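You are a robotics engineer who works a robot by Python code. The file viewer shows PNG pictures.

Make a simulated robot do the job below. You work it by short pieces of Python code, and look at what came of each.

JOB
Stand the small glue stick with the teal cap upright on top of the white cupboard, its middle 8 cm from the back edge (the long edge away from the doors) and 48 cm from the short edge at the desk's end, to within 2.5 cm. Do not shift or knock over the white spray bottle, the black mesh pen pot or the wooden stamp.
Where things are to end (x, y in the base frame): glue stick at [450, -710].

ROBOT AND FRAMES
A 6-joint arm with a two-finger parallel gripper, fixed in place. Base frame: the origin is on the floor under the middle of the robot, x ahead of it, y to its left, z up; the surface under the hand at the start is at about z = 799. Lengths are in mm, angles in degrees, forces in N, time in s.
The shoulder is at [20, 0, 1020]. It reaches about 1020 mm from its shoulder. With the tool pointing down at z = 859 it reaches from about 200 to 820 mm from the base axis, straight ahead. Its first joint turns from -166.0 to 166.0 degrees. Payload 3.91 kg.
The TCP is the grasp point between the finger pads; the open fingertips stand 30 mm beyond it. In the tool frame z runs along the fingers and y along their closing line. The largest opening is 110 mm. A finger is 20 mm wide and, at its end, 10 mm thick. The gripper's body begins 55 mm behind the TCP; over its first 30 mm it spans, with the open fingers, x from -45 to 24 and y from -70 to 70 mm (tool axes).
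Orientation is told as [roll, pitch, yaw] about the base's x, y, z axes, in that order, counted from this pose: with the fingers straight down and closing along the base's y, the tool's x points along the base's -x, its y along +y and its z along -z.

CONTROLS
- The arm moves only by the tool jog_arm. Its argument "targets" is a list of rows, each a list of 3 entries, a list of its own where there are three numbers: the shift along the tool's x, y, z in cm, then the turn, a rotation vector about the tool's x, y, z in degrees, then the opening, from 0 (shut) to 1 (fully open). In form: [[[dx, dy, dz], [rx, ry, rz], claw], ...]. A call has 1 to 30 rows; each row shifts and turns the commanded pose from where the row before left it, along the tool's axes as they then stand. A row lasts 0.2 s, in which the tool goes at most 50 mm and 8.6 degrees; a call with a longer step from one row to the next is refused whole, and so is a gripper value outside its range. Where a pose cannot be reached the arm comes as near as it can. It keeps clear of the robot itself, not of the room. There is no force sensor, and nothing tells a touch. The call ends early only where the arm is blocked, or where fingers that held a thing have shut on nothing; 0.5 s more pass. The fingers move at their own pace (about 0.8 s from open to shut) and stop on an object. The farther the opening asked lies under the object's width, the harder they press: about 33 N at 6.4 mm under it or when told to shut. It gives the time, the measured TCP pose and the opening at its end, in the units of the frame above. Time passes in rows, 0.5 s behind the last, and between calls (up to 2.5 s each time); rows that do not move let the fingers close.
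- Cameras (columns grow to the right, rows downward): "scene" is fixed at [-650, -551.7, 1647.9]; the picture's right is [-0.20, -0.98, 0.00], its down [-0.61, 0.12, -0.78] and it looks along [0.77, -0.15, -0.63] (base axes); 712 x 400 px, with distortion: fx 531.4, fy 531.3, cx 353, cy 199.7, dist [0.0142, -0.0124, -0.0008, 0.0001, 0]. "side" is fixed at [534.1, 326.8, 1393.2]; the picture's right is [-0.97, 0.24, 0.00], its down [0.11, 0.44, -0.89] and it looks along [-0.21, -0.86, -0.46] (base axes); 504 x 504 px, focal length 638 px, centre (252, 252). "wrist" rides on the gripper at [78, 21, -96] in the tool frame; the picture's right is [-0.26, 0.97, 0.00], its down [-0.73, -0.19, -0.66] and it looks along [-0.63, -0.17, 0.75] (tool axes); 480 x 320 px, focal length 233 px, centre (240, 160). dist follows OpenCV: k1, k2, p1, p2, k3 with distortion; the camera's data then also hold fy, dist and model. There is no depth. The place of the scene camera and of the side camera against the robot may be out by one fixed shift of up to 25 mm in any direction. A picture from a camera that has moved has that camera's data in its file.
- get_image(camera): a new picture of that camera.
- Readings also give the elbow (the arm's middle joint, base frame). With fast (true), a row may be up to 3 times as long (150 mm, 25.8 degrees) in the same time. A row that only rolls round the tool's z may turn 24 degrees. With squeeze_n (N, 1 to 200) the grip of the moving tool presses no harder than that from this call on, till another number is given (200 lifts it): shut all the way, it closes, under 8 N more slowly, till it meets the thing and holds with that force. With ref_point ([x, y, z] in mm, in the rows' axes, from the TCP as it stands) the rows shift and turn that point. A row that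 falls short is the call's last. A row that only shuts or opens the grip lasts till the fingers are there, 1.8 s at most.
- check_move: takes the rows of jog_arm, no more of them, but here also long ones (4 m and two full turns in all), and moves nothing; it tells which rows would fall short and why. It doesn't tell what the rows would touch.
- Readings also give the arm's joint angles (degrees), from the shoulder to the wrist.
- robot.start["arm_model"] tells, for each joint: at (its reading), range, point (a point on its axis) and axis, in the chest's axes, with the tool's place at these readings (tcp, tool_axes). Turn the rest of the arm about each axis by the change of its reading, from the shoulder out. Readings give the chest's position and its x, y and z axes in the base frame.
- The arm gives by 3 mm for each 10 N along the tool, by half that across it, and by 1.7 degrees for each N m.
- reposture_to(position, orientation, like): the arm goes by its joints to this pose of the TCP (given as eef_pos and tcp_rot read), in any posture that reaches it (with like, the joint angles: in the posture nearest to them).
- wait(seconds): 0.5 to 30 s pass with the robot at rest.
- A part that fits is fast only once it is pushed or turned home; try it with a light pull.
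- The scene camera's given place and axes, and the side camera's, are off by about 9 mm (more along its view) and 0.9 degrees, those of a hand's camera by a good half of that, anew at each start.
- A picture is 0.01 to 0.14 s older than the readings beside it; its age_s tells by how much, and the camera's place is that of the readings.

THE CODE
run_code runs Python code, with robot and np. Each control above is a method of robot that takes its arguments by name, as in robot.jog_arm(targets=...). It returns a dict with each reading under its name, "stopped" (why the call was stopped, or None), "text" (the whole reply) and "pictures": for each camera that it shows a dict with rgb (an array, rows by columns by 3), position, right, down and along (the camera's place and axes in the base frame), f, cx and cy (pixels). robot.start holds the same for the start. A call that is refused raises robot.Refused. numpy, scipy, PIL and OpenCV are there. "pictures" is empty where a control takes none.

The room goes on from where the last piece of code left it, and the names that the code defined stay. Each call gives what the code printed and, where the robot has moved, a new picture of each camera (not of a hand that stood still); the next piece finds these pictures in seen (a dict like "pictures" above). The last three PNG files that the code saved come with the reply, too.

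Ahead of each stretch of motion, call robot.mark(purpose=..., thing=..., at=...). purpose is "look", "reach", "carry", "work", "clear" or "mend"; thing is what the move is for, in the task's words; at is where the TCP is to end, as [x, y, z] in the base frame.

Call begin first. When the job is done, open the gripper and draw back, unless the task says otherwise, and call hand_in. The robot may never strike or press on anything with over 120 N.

Request:
begin()

```text
The code runs in /workdir/runs/start0.
t: 0.0
eef_pos: [174.0, -379.1, 1077.7]
tcp_rot: [-0.1, 0.1, 0.1]
finger_gap: 110.1
joint angles: [67.8, 9.5, 0.0, 99.3, 0.0, 71.1, -67.8]
elbow: [35.1, -37.8, 1438.3]
chest position: [-0.1, -0.3, 1019.7]
chest axes: [[1.0, 0.0, 0.0], [0.0, 1.0, 0.0], [0.0, 0.0, 1.0]]
at 0 s; pictures: scene, wrist, side
```

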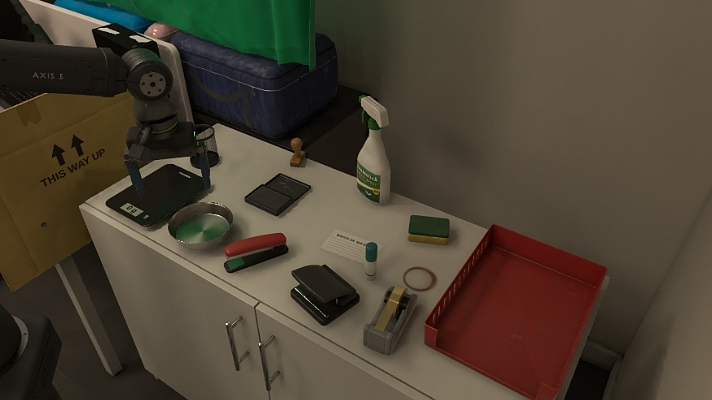

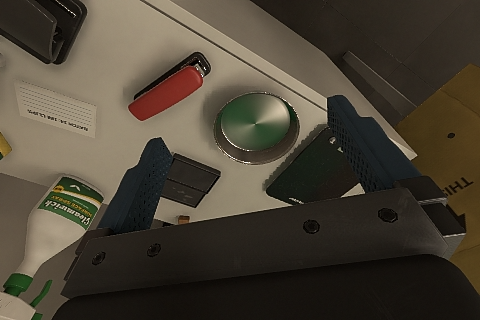

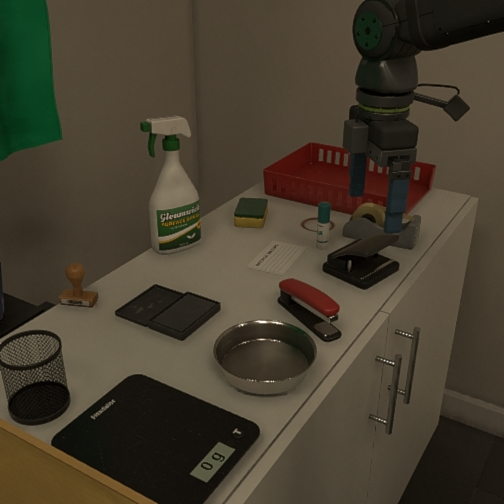

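```python
from PIL import Image
import cv2
S=robot.start
print({k:v for k,v in S.items() if k not in('pictures','text')})
P0=S['pictures']
for k,p in P0.items():
    print(k,{a:b for a,b in p.items() if a!='rgb'})
    im=Image.fromarray(p['rgb']); 
    a=(255*(np.array(im.resize((im.width*3,im.height*3),Image.LANCZOS))/255.)**0.7).astype(np.uint8)
    Image.fromarray(a).save(k+'0.png')
```

```text
{'stopped': None, 't': 0.0, 'eef_pos': [174.0, -379.1, 1077.7], 'tcp_rot': [-0.1, 0.1, 0.1], 'finger_gap': 110.1, 'joint angles': [67.8, 9.5, 0.0, 99.3, 0.0, 71.1, -67.8], 'elbow': [35.1, -37.8, 1438.3], 'chest position': [-0.1, -0.3, 1019.7], 'chest axes': [[1.0, 0.0, 0.0], [0.0, 1.0, 0.0], [0.0, 0.0, 1.0]], 'arm_model': {'at': [67.78, 9.53, 0.0, 99.29, -0.04, 71.08, -67.75], 'range': [[-164.0, 164.0], [-84.0, 118.0], [0.0, 0.0], [2.0, 152.0], [-164.0, 164.0], [-115.0, 115.0], [-172.0, 172.0]], 'point': [[20.0, 0.0, -170.0], [20.0, 0.0, 0.0], [27.9, -19.3, 124.3], [35.1, -37.0, 419.2], [77.3, -140.2, 349.5], [174.7, -378.5, 261.7], [174.7, -378.6, 191.7]], 'axis': [[0.0, 0.0, -1.0], [0.9257, 0.3782, 0.0], [0.0, 0.0, 0.0], [0.9257, 0.3782, 0.0], [0.358, -0.8762, -0.3226], [0.9256, 0.3784, -0.0006], [0.0001, -0.0019, -1.0]], 'slides': [False, False, False, False, False, False, False], 'tcp': [174.7, -378.9, 56.7], 'tool_axes': [[-1.0, 0.0002, -0.0001], [0.0002, 1.0, -0.0019], [0.0001, -0.0019, -1.0]]}}
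scene {'position': array([-650. , -551.7, 1647.9]), 'right': array([-0.1951, -0.9808,  0.    ]), 'down': array([-0.6135,  0.1221, -0.7802]), 'along': array([ 0.7652, -0.1523, -0.6255]), 'f': 531.4, 'cx': 353.0, 'cy': 199.7, 'fy': 531.3, 'dist': array([ 0.0142, -0.0124, -0.0008,  0.0001,  0.    ]), 'model': 'radial', 'age_s': 0.047}
wrist {'position': array([  97.5, -358. , 1173.4]), 'right': array([ 0.2588,  0.9659, -0.0023]), 'down': array([ 0.7301, -0.1941,  0.6552]), 'along': array([ 0.6324, -0.1713, -0.7554]), 'f': 232.7, 'cx': 240.0, 'cy': 160.0, 'age_s': 0.029}
side {'position': array([ 534.1,  326.8, 1393.2]), 'right': array([-0.9716,  0.2367,  0.    ]), 'down': array([ 0.1079,  0.443 , -0.89  ]), 'along': array([-0.2107, -0.8647, -0.4559]), 'f': 637.6, 'cx': 252.0, 'cy': 252.0, 'age_s': 0.048}
at 0 s; pictures: wrist0.png, side0.png
```

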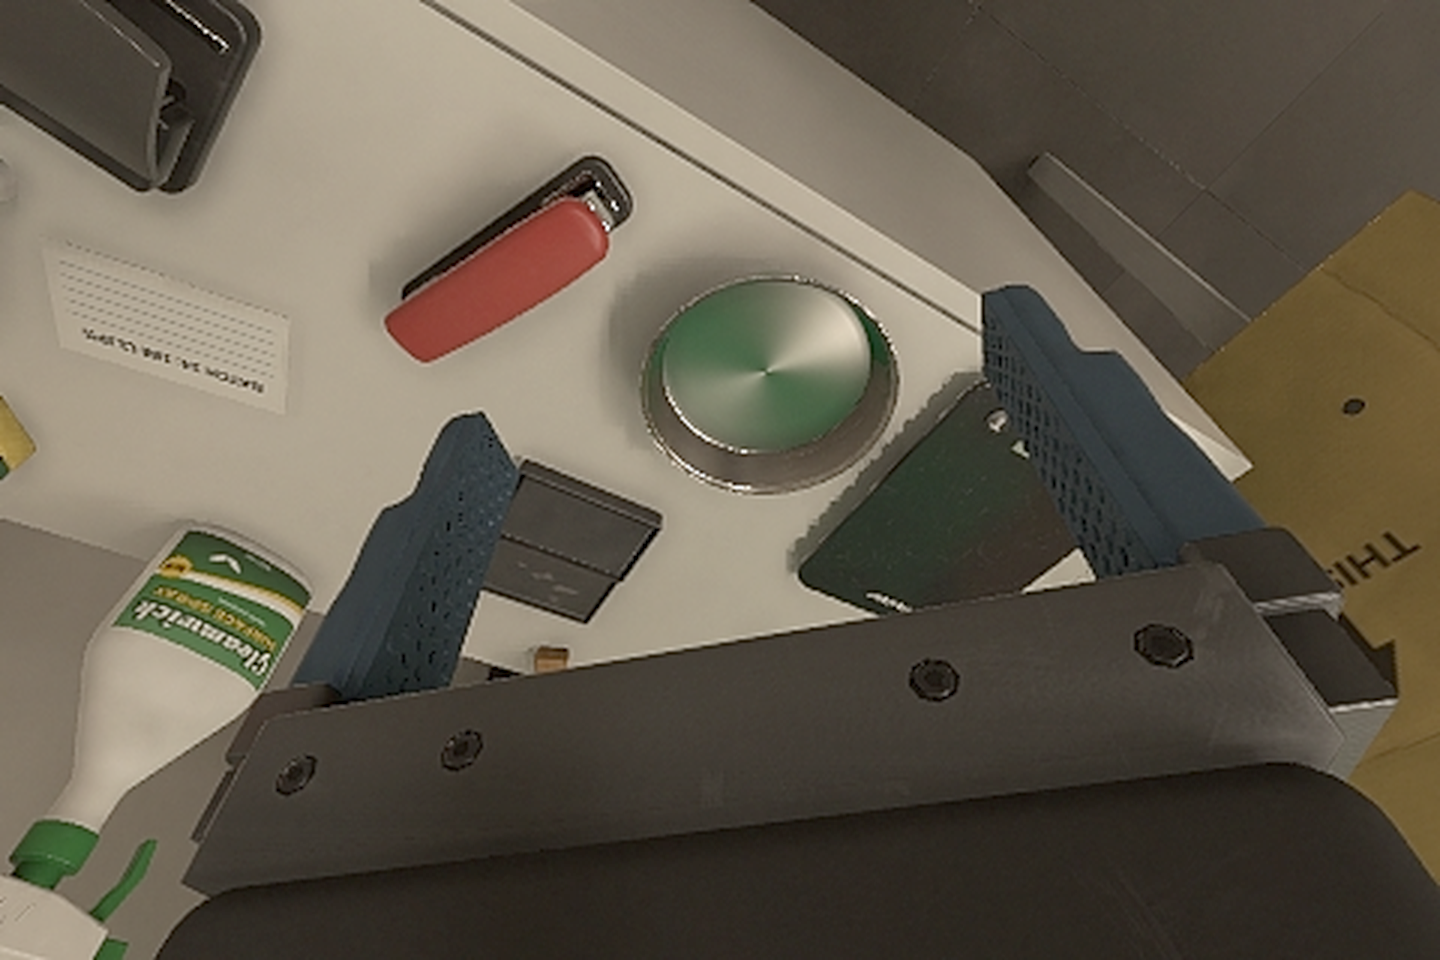

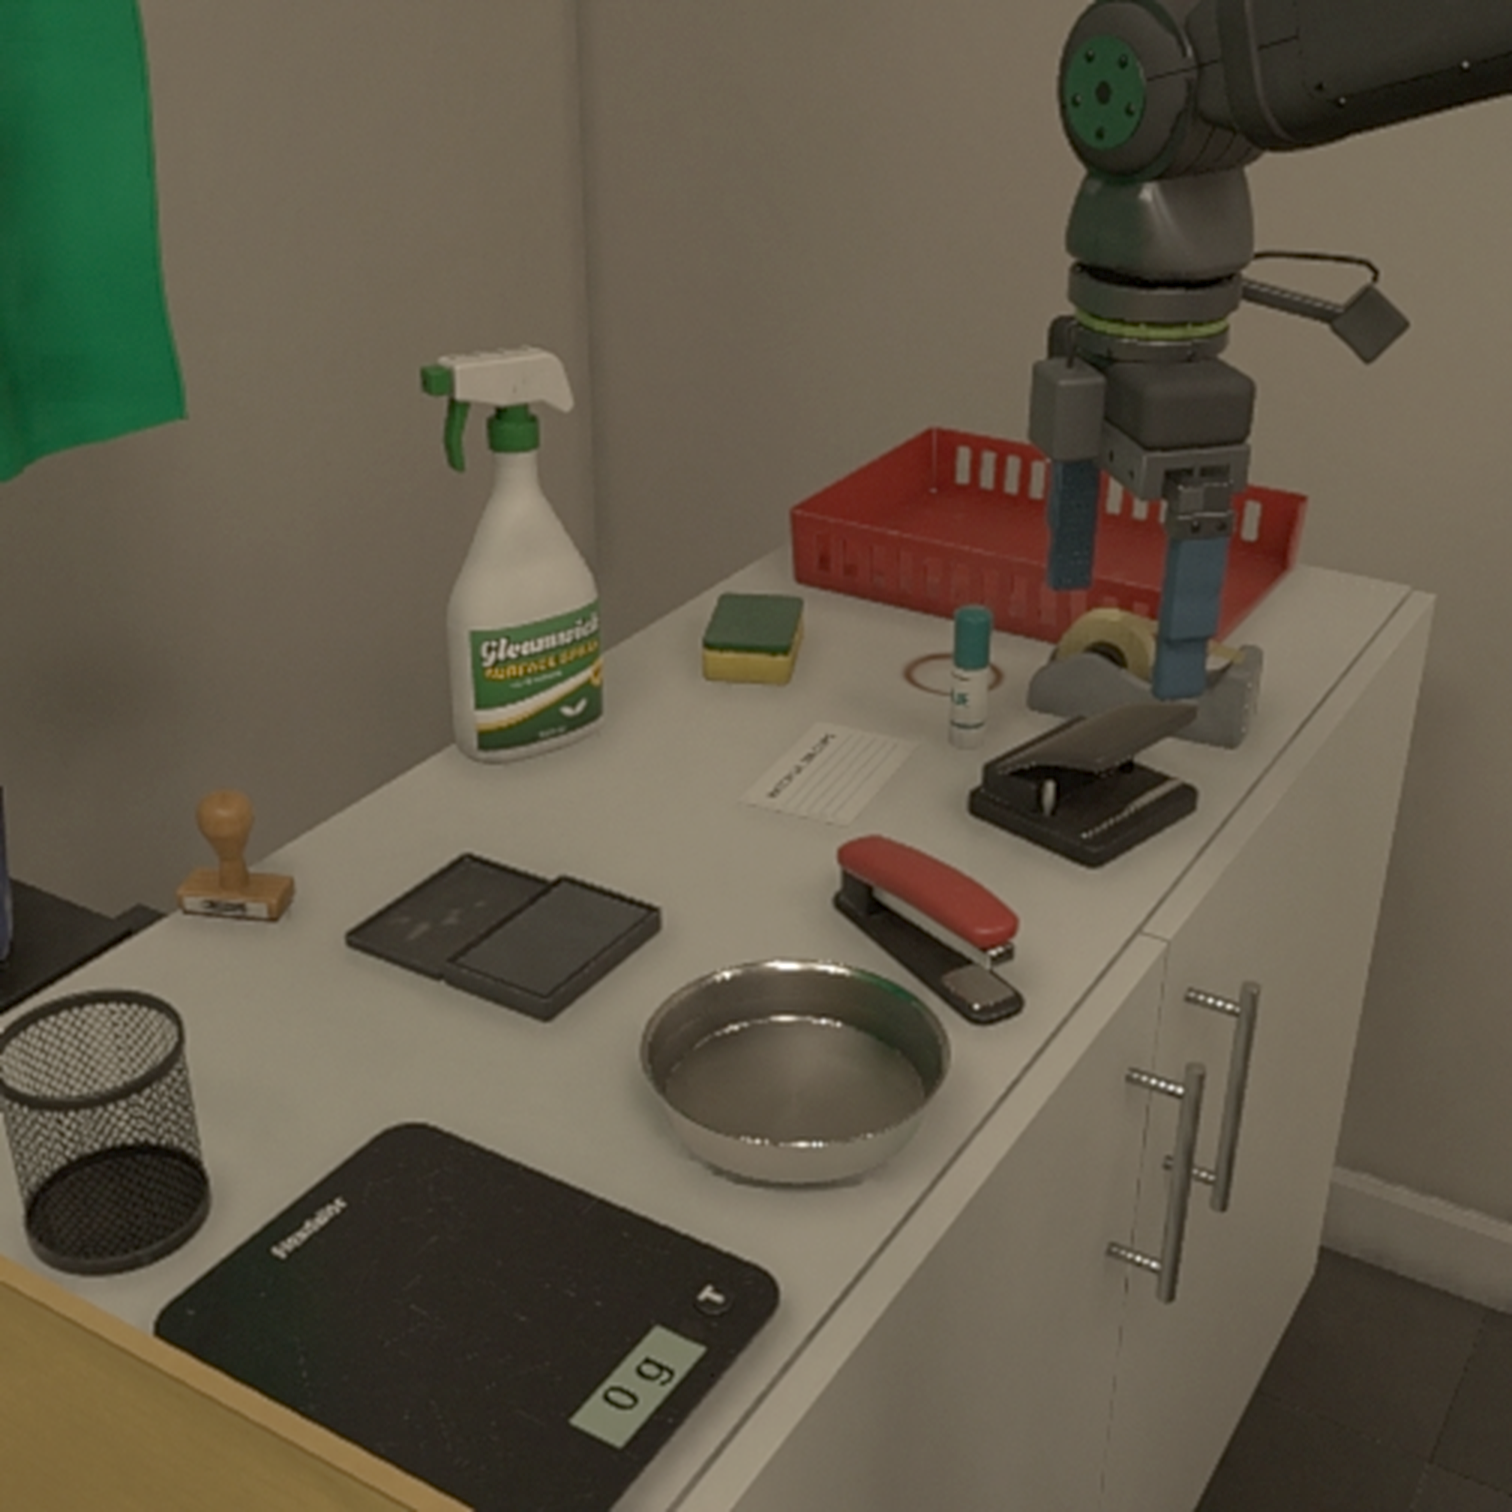

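View /workdir/runs/start0/scene0.png

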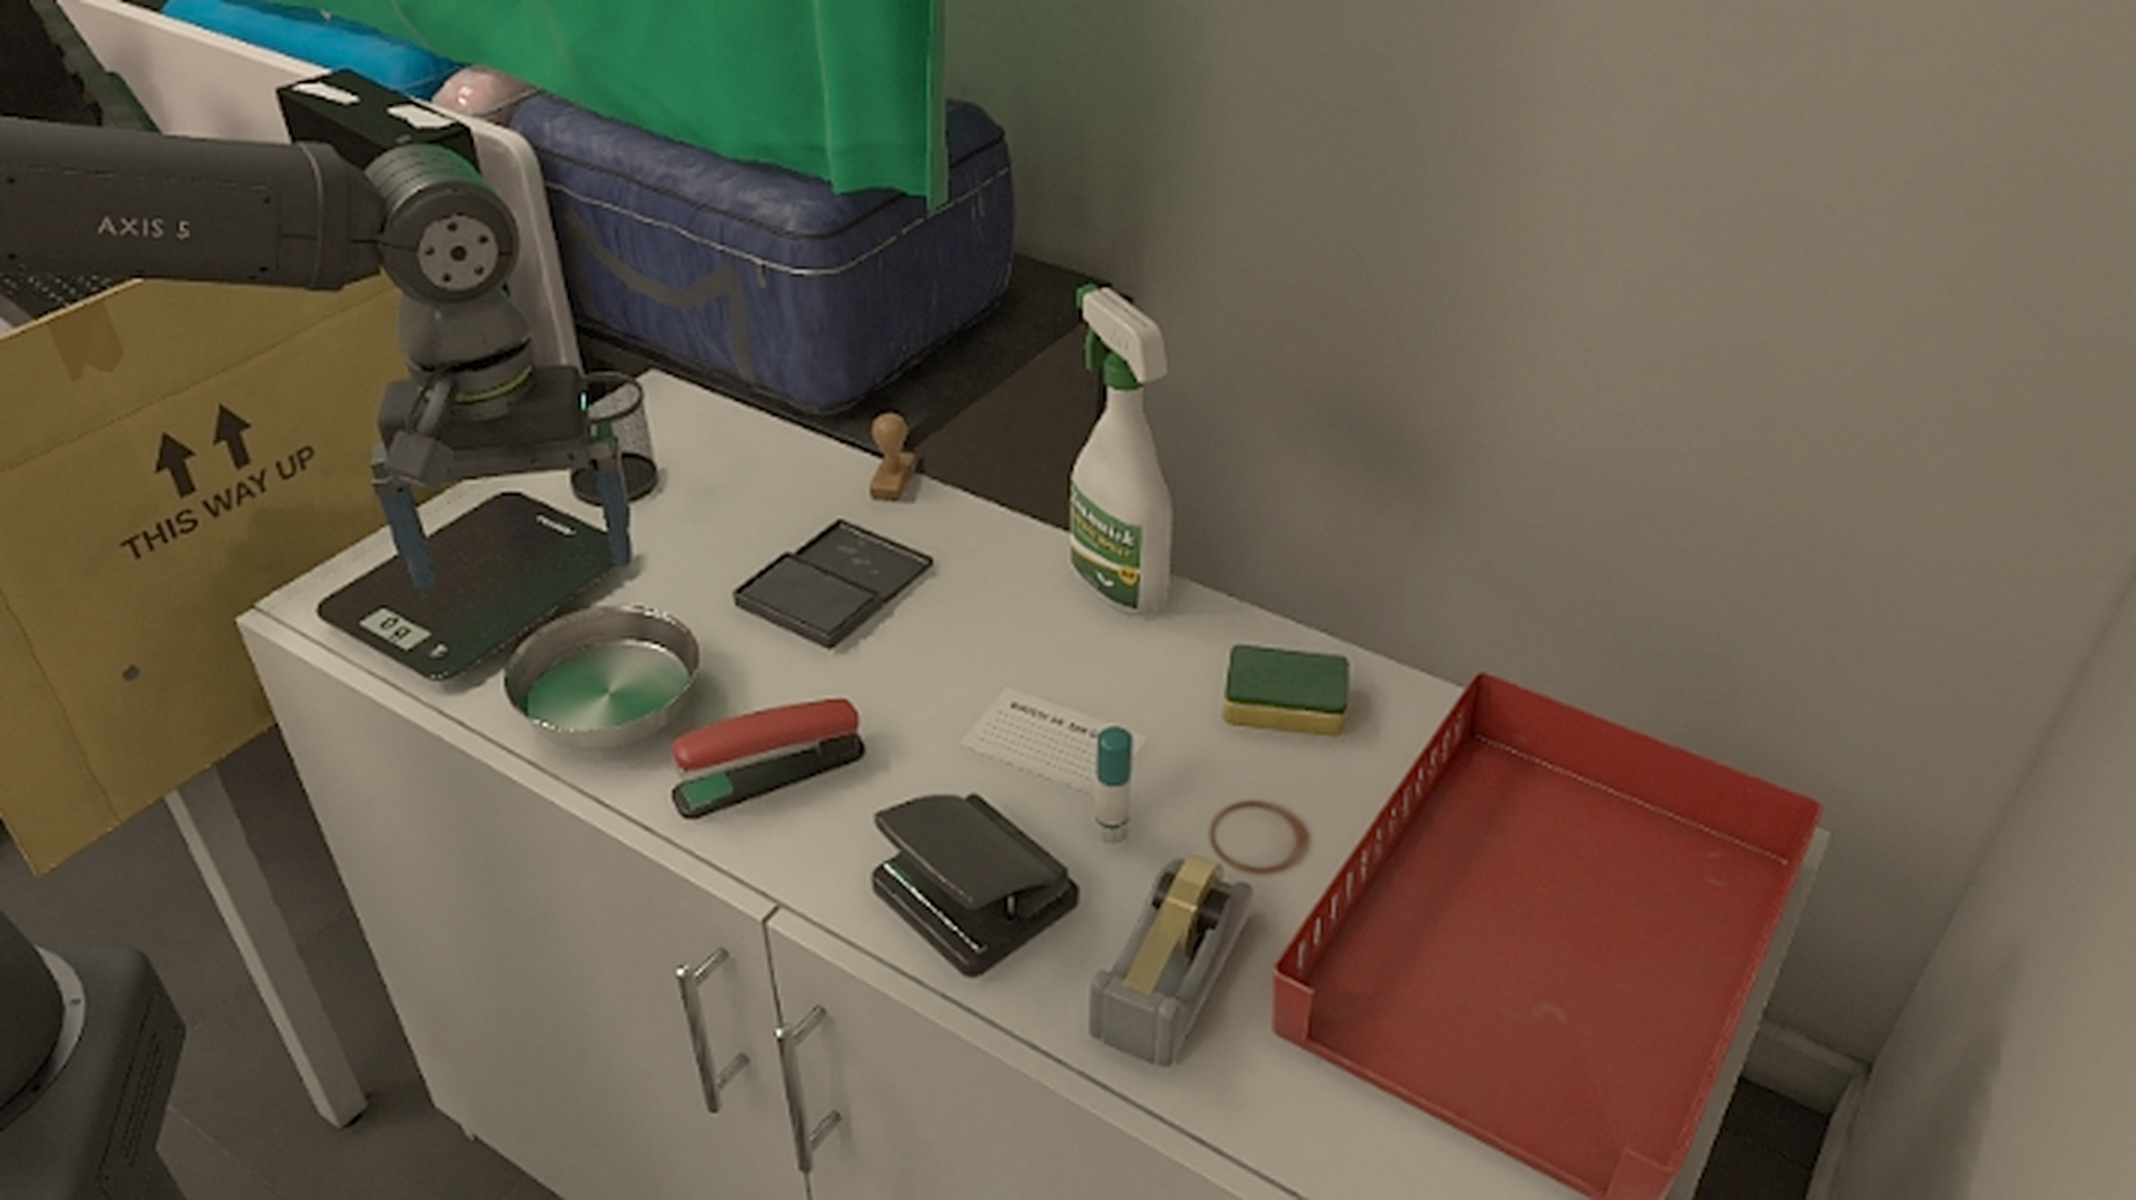

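```python
np.set_printoptions(precision=1,suppress=True)
def ray(p,u,v):
    fy=p.get('fy',p['f'])
    if 'dist' in p:
        K=np.array([[p['f'],0,p['cx']],[0,fy,p['cy']],[0,0,1]])
        x,y=cv2.undistortPoints(np.array([[[u,v]]],float),K,np.array(p['dist']))[0,0]
    else: x,y=(u-p['cx'])/p['f'],(v-p['cy'])/fy
    d=x*np.array(p['right'])+y*np.array(p['down'])+np.array(p['along'])
    return np.array(p['position'],float),d/np.linalg.norm(d)
def onz(p,u,v,z=799):
    o,d=ray(p,u,v); return o+d*(z-o[2])/d[2]
def proj(p,X):
    q=np.array(X,float)-p['position']; z=q@p['along']; x=q@p['right']/z; y=q@p['down']/z
    if 'dist' in p:
        k1,k2,p1,p2,k3=p['dist']; r=x*x+y*y; s=1+k1*r+k2*r*r+k3*r**3
        x,y=x*s+2*p1*x*y+p2*(r+2*x*x), y*s+p1*(r+2*y*y)+2*p2*x*y
    return np.array([p['cx']+p['f']*x,p['cy']+p.get('fy',p['f'])*y])
def tri(rs):
    A=sum(np.eye(3)-np.outer(d,d) for o,d in rs); b=sum((np.eye(3)-np.outer(d,d))@o for o,d in rs)
    X=np.linalg.solve(A,b); return X,[round(np.linalg.norm(np.cross(X-o,d)),1) for o,d in rs]
sc,sd,wr=P0['scene'],P0['side'],P0['wrist']
F={'glue top':((1115,735),(974,613),None),
'glue base':((1111,833),(966,742),None),
'stamp knob':((890,430),(226,817),None),
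'card a':((1006,688),(740,800),(285,413)),
'card b':((961,744),(846,826),(290,316)),
'card c':((1148,736),(818,722),(60,346)),
'card d':(None,(919,743),(40,236)),
'pad a':((840,521),(347,936),(587,621)),
'pad b':((932,561),(467,854),None),
'pad c':((735,595),(548,1000),(661,519)),
'pad d':((830,634),(660,906),(524,465)),
'door':((766,921),(1167,940),None),
'corner':((237,620),None,(1252,466)),
'bowl':((612,692),(795,1095),(767,372)),
'neck':((1123,375),(513,430),(52,848)),
'finger+':((424,586),(1180,695),None),
'finger-':((621,562),(1070,586),None)}
for k,v in F.items():
    rs=[ray(p,u[0]/3,u[1]/3) for p,u in zip((sc,sd,wr),v) if u]
    print(k,*tri(rs),[onz(p,u[0]/3,u[1]/3)[:2] for p,u in zip((sc,sd,wr),v) if u])
for n,p in P0.items(): print(n,proj(p,[450,-710,799])*3)
print('back edge',[onz(sc,u/3,v/3) for u,v in [(653,369),(1050,527),(1460,686),(1830,830)]],[onz(sd,u/3,v/3) for u,v in[(100,960),(440,752),(780,550)]])
print('short',[onz(sc,u/3,v/3) for u,v in [(653,369),(257,606)]])
print('bottle',[onz(sc,u/3,v/3) for u,v in [(1075,577),(1140,614),(1168,602)]],[onz(sd,u/3,v/3) for u,v in[(457,748),(490,765),(603,730)]])
```

```text
glue top [ 120.6 -747.7  904.1] [np.float64(9.6), np.float64(9.6)] [array([ 216.1, -768. ]), array([   31.3, -1002.2])]
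glue base [ 119.8 -747.6  809.7] [np.float64(10.9), np.float64(10.9)] [array([ 117.2, -742.6]), array([ 113.4, -786.5])]
stamp knob [ 594.4 -645.6  867.2] [np.float64(12.0), np.float64(12.0)] [array([ 680.8, -647.6]), array([ 610.1, -797.3])]
card a [ 283.6 -699.6  809.3] [np.float64(8.4), np.float64(14.6), np.float64(6.9)] [array([ 285.7, -694.9]), array([ 284.5, -741.5]), array([ 281.3, -703.8])]
card b [ 226.6 -654.3  808.3] [np.float64(6.7), np.float64(14.6), np.float64(8.3)] [array([ 229.4, -650.3]), array([ 227. , -691.8]), array([ 221.8, -655.2])]
card c [ 206.4 -795.9  810.5] [np.float64(7.7), np.float64(13.8), np.float64(6.8)] [array([ 210. , -792.7]), array([ 204.5, -841. ]), array([ 203. , -804.1])]
card d [ 150.3 -757.9  808.5] [np.float64(9.8), np.float64(9.8)] [array([ 145.5, -792.7]), array([ 145.2, -756.1])]
pad a [ 533.6 -591.7  810.7] [np.float64(9.2), np.float64(15.2), np.float64(6.8)] [array([ 538.2, -585.8]), array([ 542. , -635.1]), array([ 536.8, -595.2])]
pad b [ 461.3 -664.5  814.3] [np.float64(12.7), np.float64(12.7)] [array([ 462.6, -659.5]), array([ 464.9, -713.2])]
pad c [ 433.8 -494.6  816.2] [np.float64(7.3), np.float64(16.4), np.float64(9.7)] [array([ 447.9, -488.2]), array([ 438.8, -543.4]), array([ 436.8, -495.4])]
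pad d [ 360.1 -567.3  819.9] [np.float64(5.5), np.float64(15.9), np.float64(11.0)] [array([ 380.1, -563.3]), array([ 360.6, -624.7]), array([ 362.4, -571.4])]
door [  87.6 -500.3  804.7] [np.float64(8.3), np.float64(8.3)] [array([  84.2, -494.8]), array([  85.2, -519.5])]
corner [497.6 -78.6 796.1] [np.float64(0.7), np.float64(0.7)] [array([494.6, -79.5]), array([493.6, -81.6])]
bowl [ 329.1 -393.8  815.3] [np.float64(5.3), np.float64(12.5), np.float64(7.2)] [array([ 342. , -387.8]), array([ 329.4, -429.8]), array([ 332.1, -391.3])]
neck [ 399.4 -817.8 1019.2] [np.float64(13.5), np.float64(17.3), np.float64(6.3)] [array([ 738.1, -895.3]), array([  327.7, -1568.3]), array([  804.1, -1457.7])]
finger+ [ 186.1 -325.7 1047. ] [np.float64(9.9), np.float64(9.9)] [array([ 512.2, -227.2]), array([ -62.9, -821.7])]
finger- [ 187.7 -443.4 1048.3] [np.float64(10.7), np.float64(10.7)] [array([ 514.2, -392.3]), array([  -64.8, -1037.6])]
scene [991.3 562.7]
wrist [414.3 579.1]
side [491.8 853.6]
back edge [array([ 844.5, -420. ,  799. ]), array([ 492.1, -770.7,  799. ]), array([  217.5, -1050. ,   799. ]), array([   19.5, -1250.3,   799. ])] [array([ 678.7, -642.6,  799. ]), array([ 468.1, -857.2,  799. ]), array([  147.1, -1174.1,   799. ])]
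short [array([ 844.5, -420. ,  799. ]), array([511. , -92.4, 799. ])]
bottle [array([ 415.8, -778. ,  799. ]), array([ 355.5, -821.3,  799. ]), array([ 366.6, -848.4,  799. ])] [array([ 456.2, -860.5,  799. ]), array([ 437.1, -829.8,  799. ]), array([ 354.1, -864.3,  799. ])]
at 0 s; pictures: none, as the robot has not moved
```

```python
from PIL import ImageDraw
def crop(p,box,s=8,g=0.7,step=10,pts=()):
    im=Image.fromarray(p['rgb']).crop(box); im=im.resize((im.width*s,im.height*s),Image.BICUBIC)
    im=Image.fromarray((255*(np.array(im)/255.)**g).astype(np.uint8)); d=ImageDraw.Draw(im)
    for u in range(-(-box[0]//step)*step,box[2],step):
        d.line([((u-box[0])*s,0),((u-box[0])*s,8)],fill='yellow'); d.text(((u-box[0])*s+2,8),str(u),fill='yellow')
    for v in range(-(-box[1]//step)*step,box[3],step):
        d.line([(0,(v-box[1])*s),(8,(v-box[1])*s)],fill='yellow'); d.text((10,(v-box[1])*s-4),str(v),fill='yellow')
    for X in pts:
        u,v=(proj(p,X)-box[:2])*s; d.ellipse([u-1.5,v-1.5,u+1.5,v+1.5],fill='red')
    return im
def hcat(ims):
    o=Image.new('RGB',(sum(i.width for i in ims),max(i.height for i in ims))); x=0
    for i in ims: o.paste(i,(x,0)); x+=i.width
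    return o
tips=[[174+a,-379.1+b,1047.7] for a in(-10,10) for b in(-65,-55,55,65)]
hcat([crop(sc,(345,230,395,290),12),crop(sd,(300,195,350,255),12)]).save('a.png')
hcat([crop(sc,(120,140,220,210),8,pts=tips),crop(sd,(335,150,425,245),8,pts=tips)]).save('b.png')
crop(wr,(120,70,400,200),5,pts=tips).save('c.png')
```

```text
at 0 s; pictures: a.png, b.png, c.png
```

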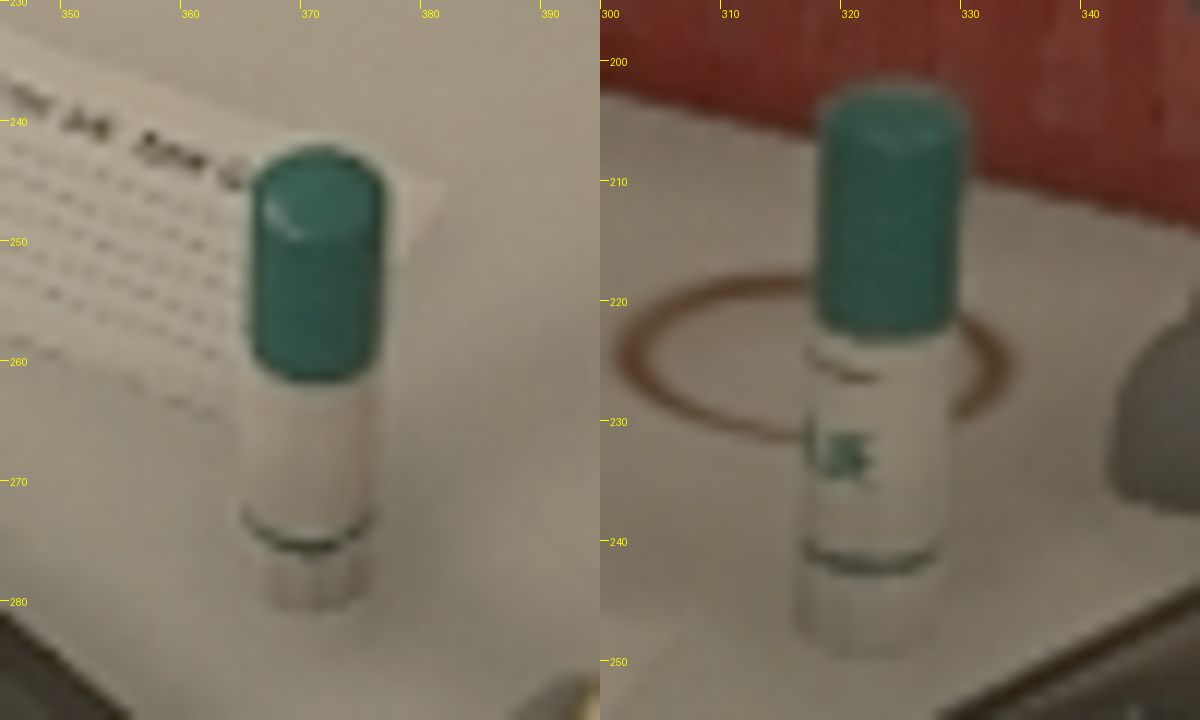

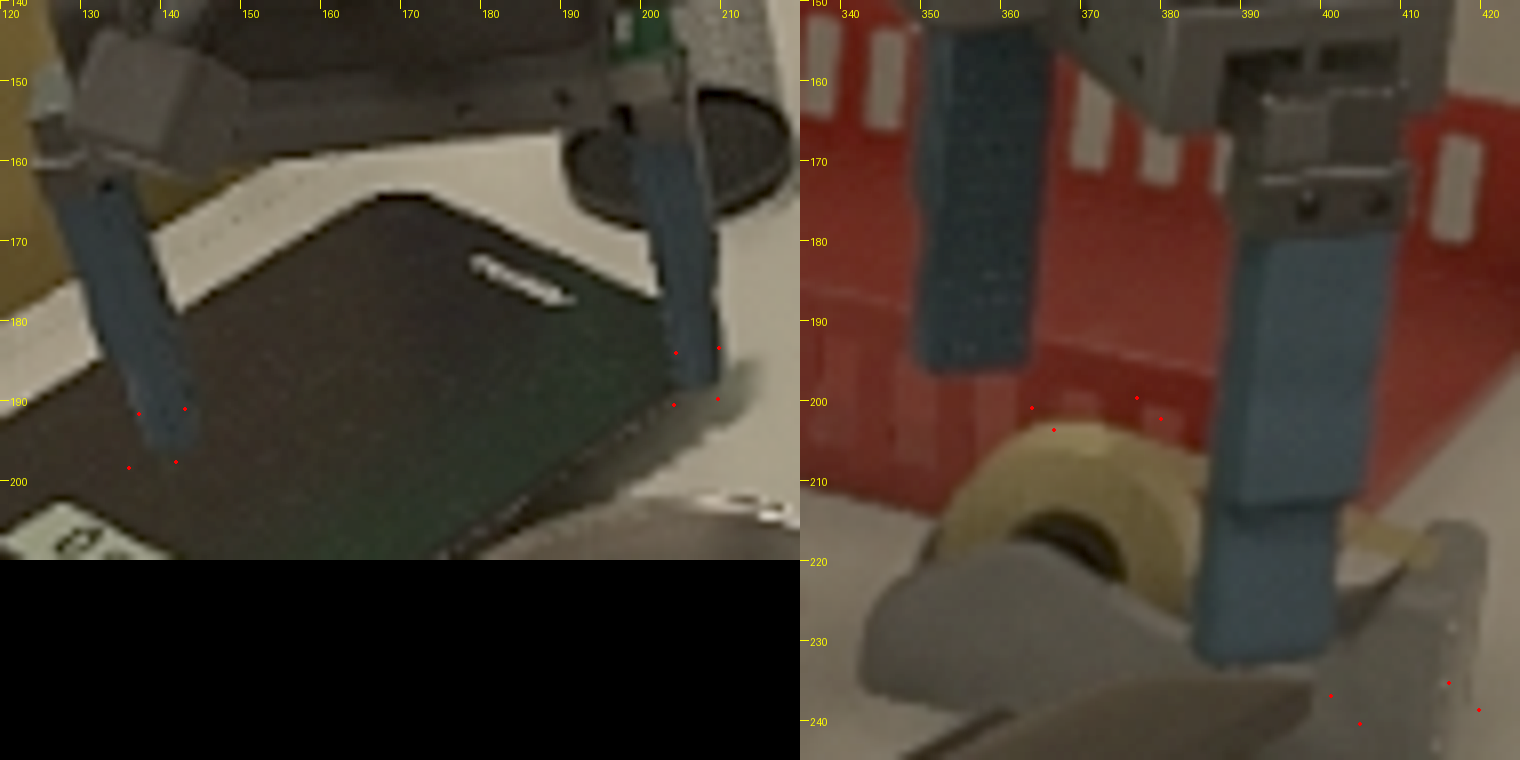

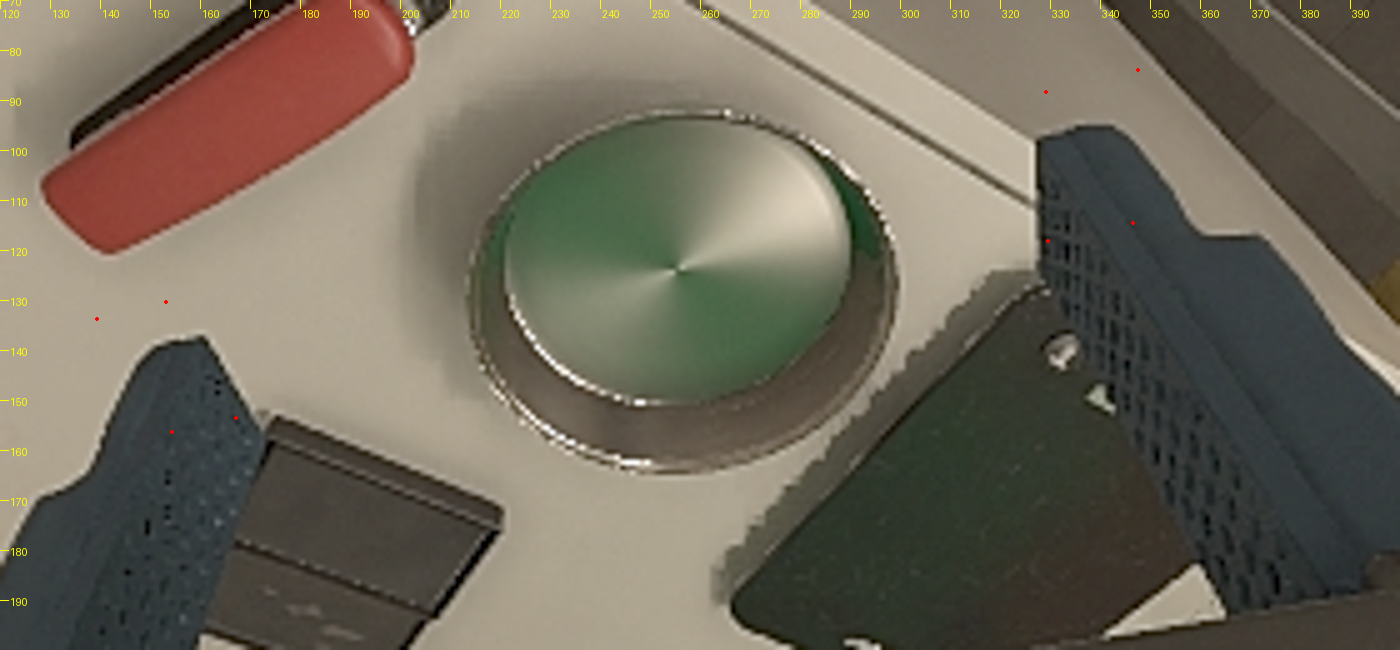

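```python
from scipy.spatial.transform import Rotation as Rot
from scipy.optimize import least_squares
R0=np.diag([-1.,1,-1])
def Rof(rpy): return Rot.from_euler('xyz',rpy,degrees=True).as_matrix()@R0
def corr(p,e):
    q=dict(p); M=np.array([p['right'],p['down'],p['along']]).T
    q['position']=np.array(p['position'])+M@e[:3]
    M2=M@Rot.from_rotvec(np.radians(e[3:])).as_matrix()
    q['right'],q['down'],q['along']=M2.T; return q
views={'sc':(sc,0),'sd':(sd,1),'w0':(wr,2)}
obs=[]
F['glue top']=((371.6*3,246*3),(324.5*3,204.3*3),None)
F['glue base']=((370.4*3,277*3),(321.8*3,247*3),None)
for k,v in F.items():
    for n,u in zip(('sc','sd','w0'),v):
        if u: obs.append((k,n,np.array(u)/3,1.5 if k in('neck','bowl','finger+','finger-','stamp knob') else 0.8))
obs=[o for o in obs if not o[0].startswith('finger')]
obs+=[('finger+','sc',np.array([141.5,193]),1),('finger-','sc',np.array([207,185.8]),1),('finger+','sd',np.array([392.7,231]),1),('finger-','sd',np.array([356.5,195]),1),
 ('finger+','w0',np.array([335.5,108]),4),('finger-','w0',np.array([161,149]),4)]
known={'finger+':([174,-319.6,1048.5],1.2),'finger-':([174,-438.6,1048.5],1.2)}
flat=['glue base','card a','card b','card c','card d']
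def ba():
    names=sorted({o[0] for o in obs})
    X0=[tri([ray(views[n][0],*u) for k,n,u,s in obs if k==nm])[0] if nm not in known else np.array(known[nm][0]) for nm in names]
    def res(x):
        E=x[:18].reshape(3,6); X=dict(zip(names,x[19:].reshape(-1,3)))
        C={n:corr(p,E[i]) for n,(p,i) in views.items()}
        r=[(proj(C[n],X[k])-u)/s for k,n,u,s in obs]
        r+=[E[0]/[10,10,14,.7,.7,.7],E[1]/[10,10,14,.7,.7,.7],E[2]/[3.5,3.5,5,.4,.4,.4]]
        r+=[(X[k]-v)/s for k,(v,s) in known.items()]
        r+=[[(X[k][2]-x[18])/0.4] for k in flat]+[[(x[18]-799)/2]]
        return np.concatenate(r)
    s=least_squares(res,np.r_[np.zeros(18),799,np.ravel(X0)],loss='soft_l1')
    E=s.x[:18].reshape(3,6); X=dict(zip(names,s.x[19:].reshape(-1,3)))
    print(np.round(E,2).tolist(),s.x[18],s.cost)
    for i,o in enumerate(obs):
        if np.abs(s.fun[2*i:2*i+2]).max()>1.5: print('  res',o[:2],s.fun[2*i:2*i+2])
    return E,X
E,X=ba()
for k in X: print(k,X[k])
csc,csd=corr(sc,E[0]),corr(sd,E[1])
print('back',[onz(csc,u/3,v/3)[:2] for u,v in [(653,369),(1050,527),(1460,686),(1830,830)]],[onz(csd,u/3,v/3)[:2] for u,v in[(100,960),(440,752),(780,550)]])
print('short',[onz(csc,u/3,v/3)[:2] for u,v in [(653,369),(257,606)]])
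print('bottle',[onz(csc,u/3,v/3)[:2] for u,v in [(1075,577),(1140,614),(1168,602)]],[onz(csd,u/3,v/3)[:2] for u,v in[(457,748),(490,765),(603,730)]])
for k,a,b in [('nozzle',(1087,297),(428,380)),('head back',(1157,378),(570,408)),('punch lever1',(877,818),(1105,768)),('punch lever2',(975,905),(1195,708)),('tape top',(1198,862),(1115,612))]:
    print(k,*tri([ray(csc,a[0]/3,a[1]/3),ray(csd,b[0]/3,b[1]/3)]))
print('diam',11.3/sc['f']*(X['glue top']-csc['position'])@csc['along'],12.4/sd['f']*(X['glue top']-csd['position'])@csd['along'])
```

```text
[[2.05, -0.31, -32.07, -0.22, 0.34, 0.09], [22.91, 0.88, -1.92, -0.65, -0.08, -0.52], [-1.84, -1.55, -4.56, 0.16, -0.04, 0.4]] 801.06152590541 12.029509781860847
  res ('pad d', 'w0') [-0.8  2.2]
bowl [ 317.3 -390.1  812.3]
card a [ 272.4 -701.7  801.1]
card b [ 215.  -654.9  801.1]
card c [ 194.4 -800.4  801.1]
card d [ 137.1 -753.1  801.1]
corner [513.8 -66.4 779.8]
door [  71.1 -496.2  798.1]
finger+ [ 174.1 -319.5 1048.3]
finger- [ 174.4 -438.6 1048.1]
glue base [ 104.1 -749.6  801. ]
glue top [ 104.3 -750.2  894.6]
neck [ 388.4 -822.6 1015. ]
pad a [ 522.5 -591.9  805.2]
pad b [ 447.9 -666.2  804.8]
pad c [ 422.4 -493.1  812.6]
pad d [ 349.  -566.3  815.5]
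stamp knob [ 582.2 -647.8  857.8]
back [array([ 840.7, -425.2]), array([ 483.6, -780. ]), array([  204. , -1063.9]), array([    1.7, -1268.2])] [array([ 656.2, -606.4]), array([ 451.4, -814.2]), array([  141.3, -1118.9])]
short [array([ 840.7, -425.2]), array([505. , -89.9])]
bottle [array([ 406.3, -787.1]), array([ 345., -831.]), array([ 356.1, -858.7])] [array([ 439.8, -817.6]), array([ 421. , -788.5]), array([ 340. , -822.6])]
nozzle [ 441.4 -802.2 1055.4] [np.float64(1.0), np.float64(1.0)]
head back [ 353.1 -837.9 1024.5] [np.float64(2.5), np.float64(2.5)]
punch lever1 [  83.1 -578.7  868.9] [np.float64(2.5), np.float64(2.5)]
punch lever2 [  -2.1 -634.   869.4] [np.float64(1.0), np.float64(1.0)]
tape top [  -6.  -779.2  875.9] [np.float64(3.8), np.float64(3.8)]
diam 23.632511692489835 24.308172331927985
at 0 s; pictures: none, as the robot has not moved
```

```python
flat+=['corner','door']
E,X=ba()
for k in ('glue base','glue top','neck','stamp knob','corner'): print(k,X[k])
def rows_for(p0,Ra,pts,Rs,claws):
    rows=[];p=np.array(p0,float);R=Ra
    for q,Q,c in zip(pts,Rs,claws):
        rows.append([(R.T@(q-p)/10).tolist(),np.degrees(Rot.from_matrix(R.T@Q).as_rotvec()).tolist(),float(c)]); p=q;R=Q
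    return rows
def ease(n):
    v=np.minimum(np.minimum(np.arange(n)+.7,n-np.arange(n)-.5),3.0); return np.cumsum(v)/v.sum()
def bez(ctrl,s):
    from math import comb
    ctrl=np.array(ctrl,float);m=len(ctrl)-1;t=np.linspace(0,1,400)
    B=sum(comb(m,i)*((1-t)**(m-i)*t**i)[:,None]*ctrl[i] for i in range(m+1))
    L=np.r_[0,np.cumsum(np.linalg.norm(np.diff(B,axis=0),axis=1))]
    return np.array([np.interp(s*L[-1],L,B[:,i]) for i in range(3)]).T
def slerp(Ra,Rb,s):
    w=Rot.from_matrix(Ra.T@Rb).as_rotvec(); return [Ra@Rot.from_rotvec(w*x).as_matrix() for x in s]
RG=Rof([0,-20,-70])
G=np.array([*X['glue top'][:2],857.]); PRE=G-95*RG[:,2]
p0=np.array(S['eef_pos']);Ra=Rof(S['tcp_rot'])
s=ease(12); pts=bez([p0,PRE-130*RG[:,2],PRE],s)
rows1=rows_for(p0,Ra,pts,slerp(Ra,RG,s),1-0.45*s)
print(PRE,pts,max(np.linalg.norm(r[0]) for r in rows1),max(np.linalg.norm(r[1]) for r in rows1))
T=np.array([450,-710,857.])
more=rows_for(PRE,RG,[G,G+[0,20,70],np.array([400,-650,927.]),T+[0,0,40],T,T-120*RG[:,2]],[RG]*6,[.55]*6)
print(robot.check_move(targets=rows1+more)['text'])
```

```text
[[-0.77, -0.18, -25.68, -0.28, 0.38, 0.37], [22.15, -2.09, -1.41, -0.87, -0.02, -0.65], [-2.2, -1.66, -4.61, 0.29, 0.18, 0.44]] 800.2050589786646 13.646258855717097
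  res ('pad d', 'w0') [-0.9  2.4]
glue base [ 104.5 -746.7  800.2]
glue top [ 104.7 -747.5  893.8]
neck [ 388.5 -821.  1013.1]
stamp knob [ 581.8 -647.1  856. ]
corner [490.9 -78.8 800.2]
[  93.6 -717.   946.3] [[ 170.9 -388.6 1077.4]
 [ 163.6 -411.6 1076.3]
 [ 152.1 -448.3 1073.7]
 [ 139.7 -488.9 1069.3]
 [ 127.8 -529.5 1062.8]
 [ 116.7 -569.8 1053.7]
 [ 106.6 -609.3 1041.1]
 [  98.3 -647.3 1023.5]
 [  92.7 -681.7  998.9]
 [  91.6 -704.7  971.8]
 [  92.8 -714.5  952.9]
 [  93.6 -717.   946.3]] 4.274916282486628 7.88609171700198
every row is in reach
at 0 s; pictures: scene, wrist, side
```

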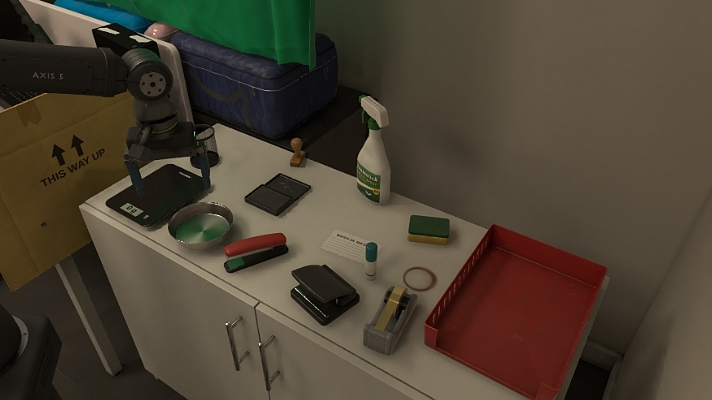

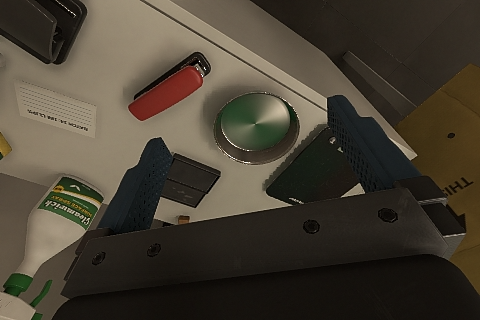

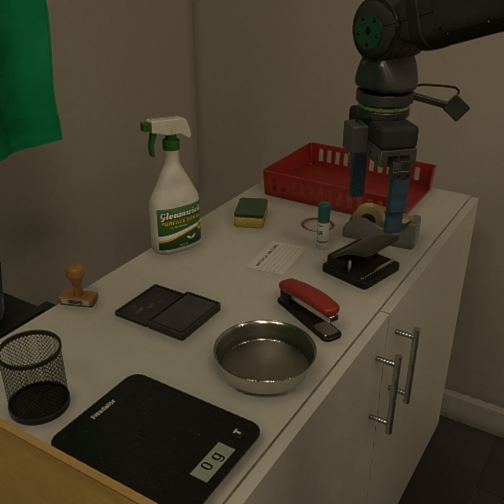

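```python
robot.mark(purpose='reach',thing='small glue stick with the teal cap',at=PRE.tolist())
r1=robot.jog_arm(targets=rows1); print(r1['text'])
```

```text
t: 2.8
eef_pos: [93.4, -715.7, 944.0]
tcp_rot: [0.2, -20.1, -70.1]
finger_gap: 61.2
joint angles: [85.7, 48.6, 0.0, 64.3, 7.4, 48.1, -19.8]
elbow: [42.0, -292.6, 1321.2]
joints allow a turn about the tool's z of: [190.0, -150.0]
chest position: [-0.1, -0.3, 1019.7]
chest axes: [[1.0, 0.0, 0.0], [0.0, 1.0, 0.0], [0.0, 0.0, 1.0]]
at 3 s; pictures: scene, wrist, side
```

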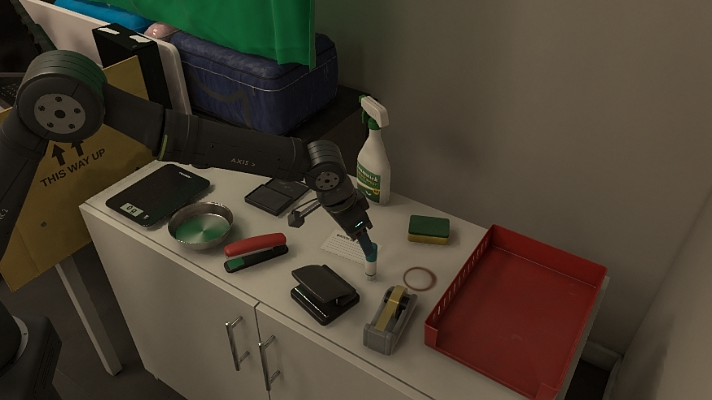

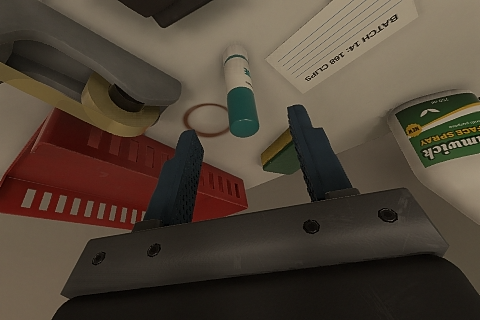

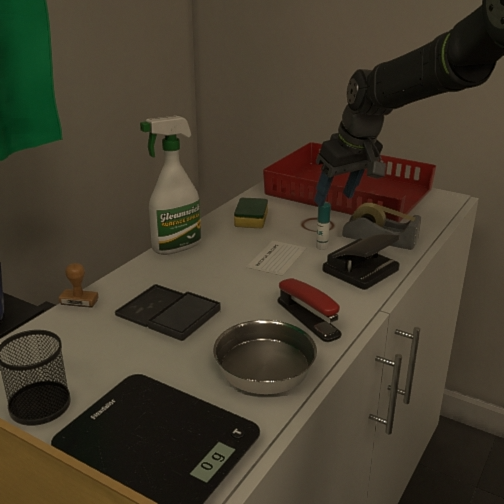

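```python
P1=dict(seen); w1=P1['wrist']; cw1=corr(w1,E[2])
def ring(c,r=12,n=24): return [np.array(c)+[r*np.cos(a),r*np.sin(a),0] for a in np.linspace(0,2*np.pi,n,endpoint=False)]
p1=np.array(r1['eef_pos']);R1=Rof(r1['tcp_rot'])
tp=[p1+R1@[a,b,30] for a in(-10,10) for b in (-30.6,30.6)]
crop(cw1,(170,0,430,160),6,pts=ring(X['glue top'])+ring(X['glue base'],11)+tp+[X[k] for k in X if 'card' in k]).save('a.png')
hcat([crop(corr(P1['scene'],E[0]),(280,190,400,330),6,pts=tp+[w1['position']]),crop(corr(P1['side'],E[1]),(295,130,415,290),6,pts=tp+[w1['position']])]).save('b.png')
```

```text
at 3 s; pictures: a.png, b.png
```

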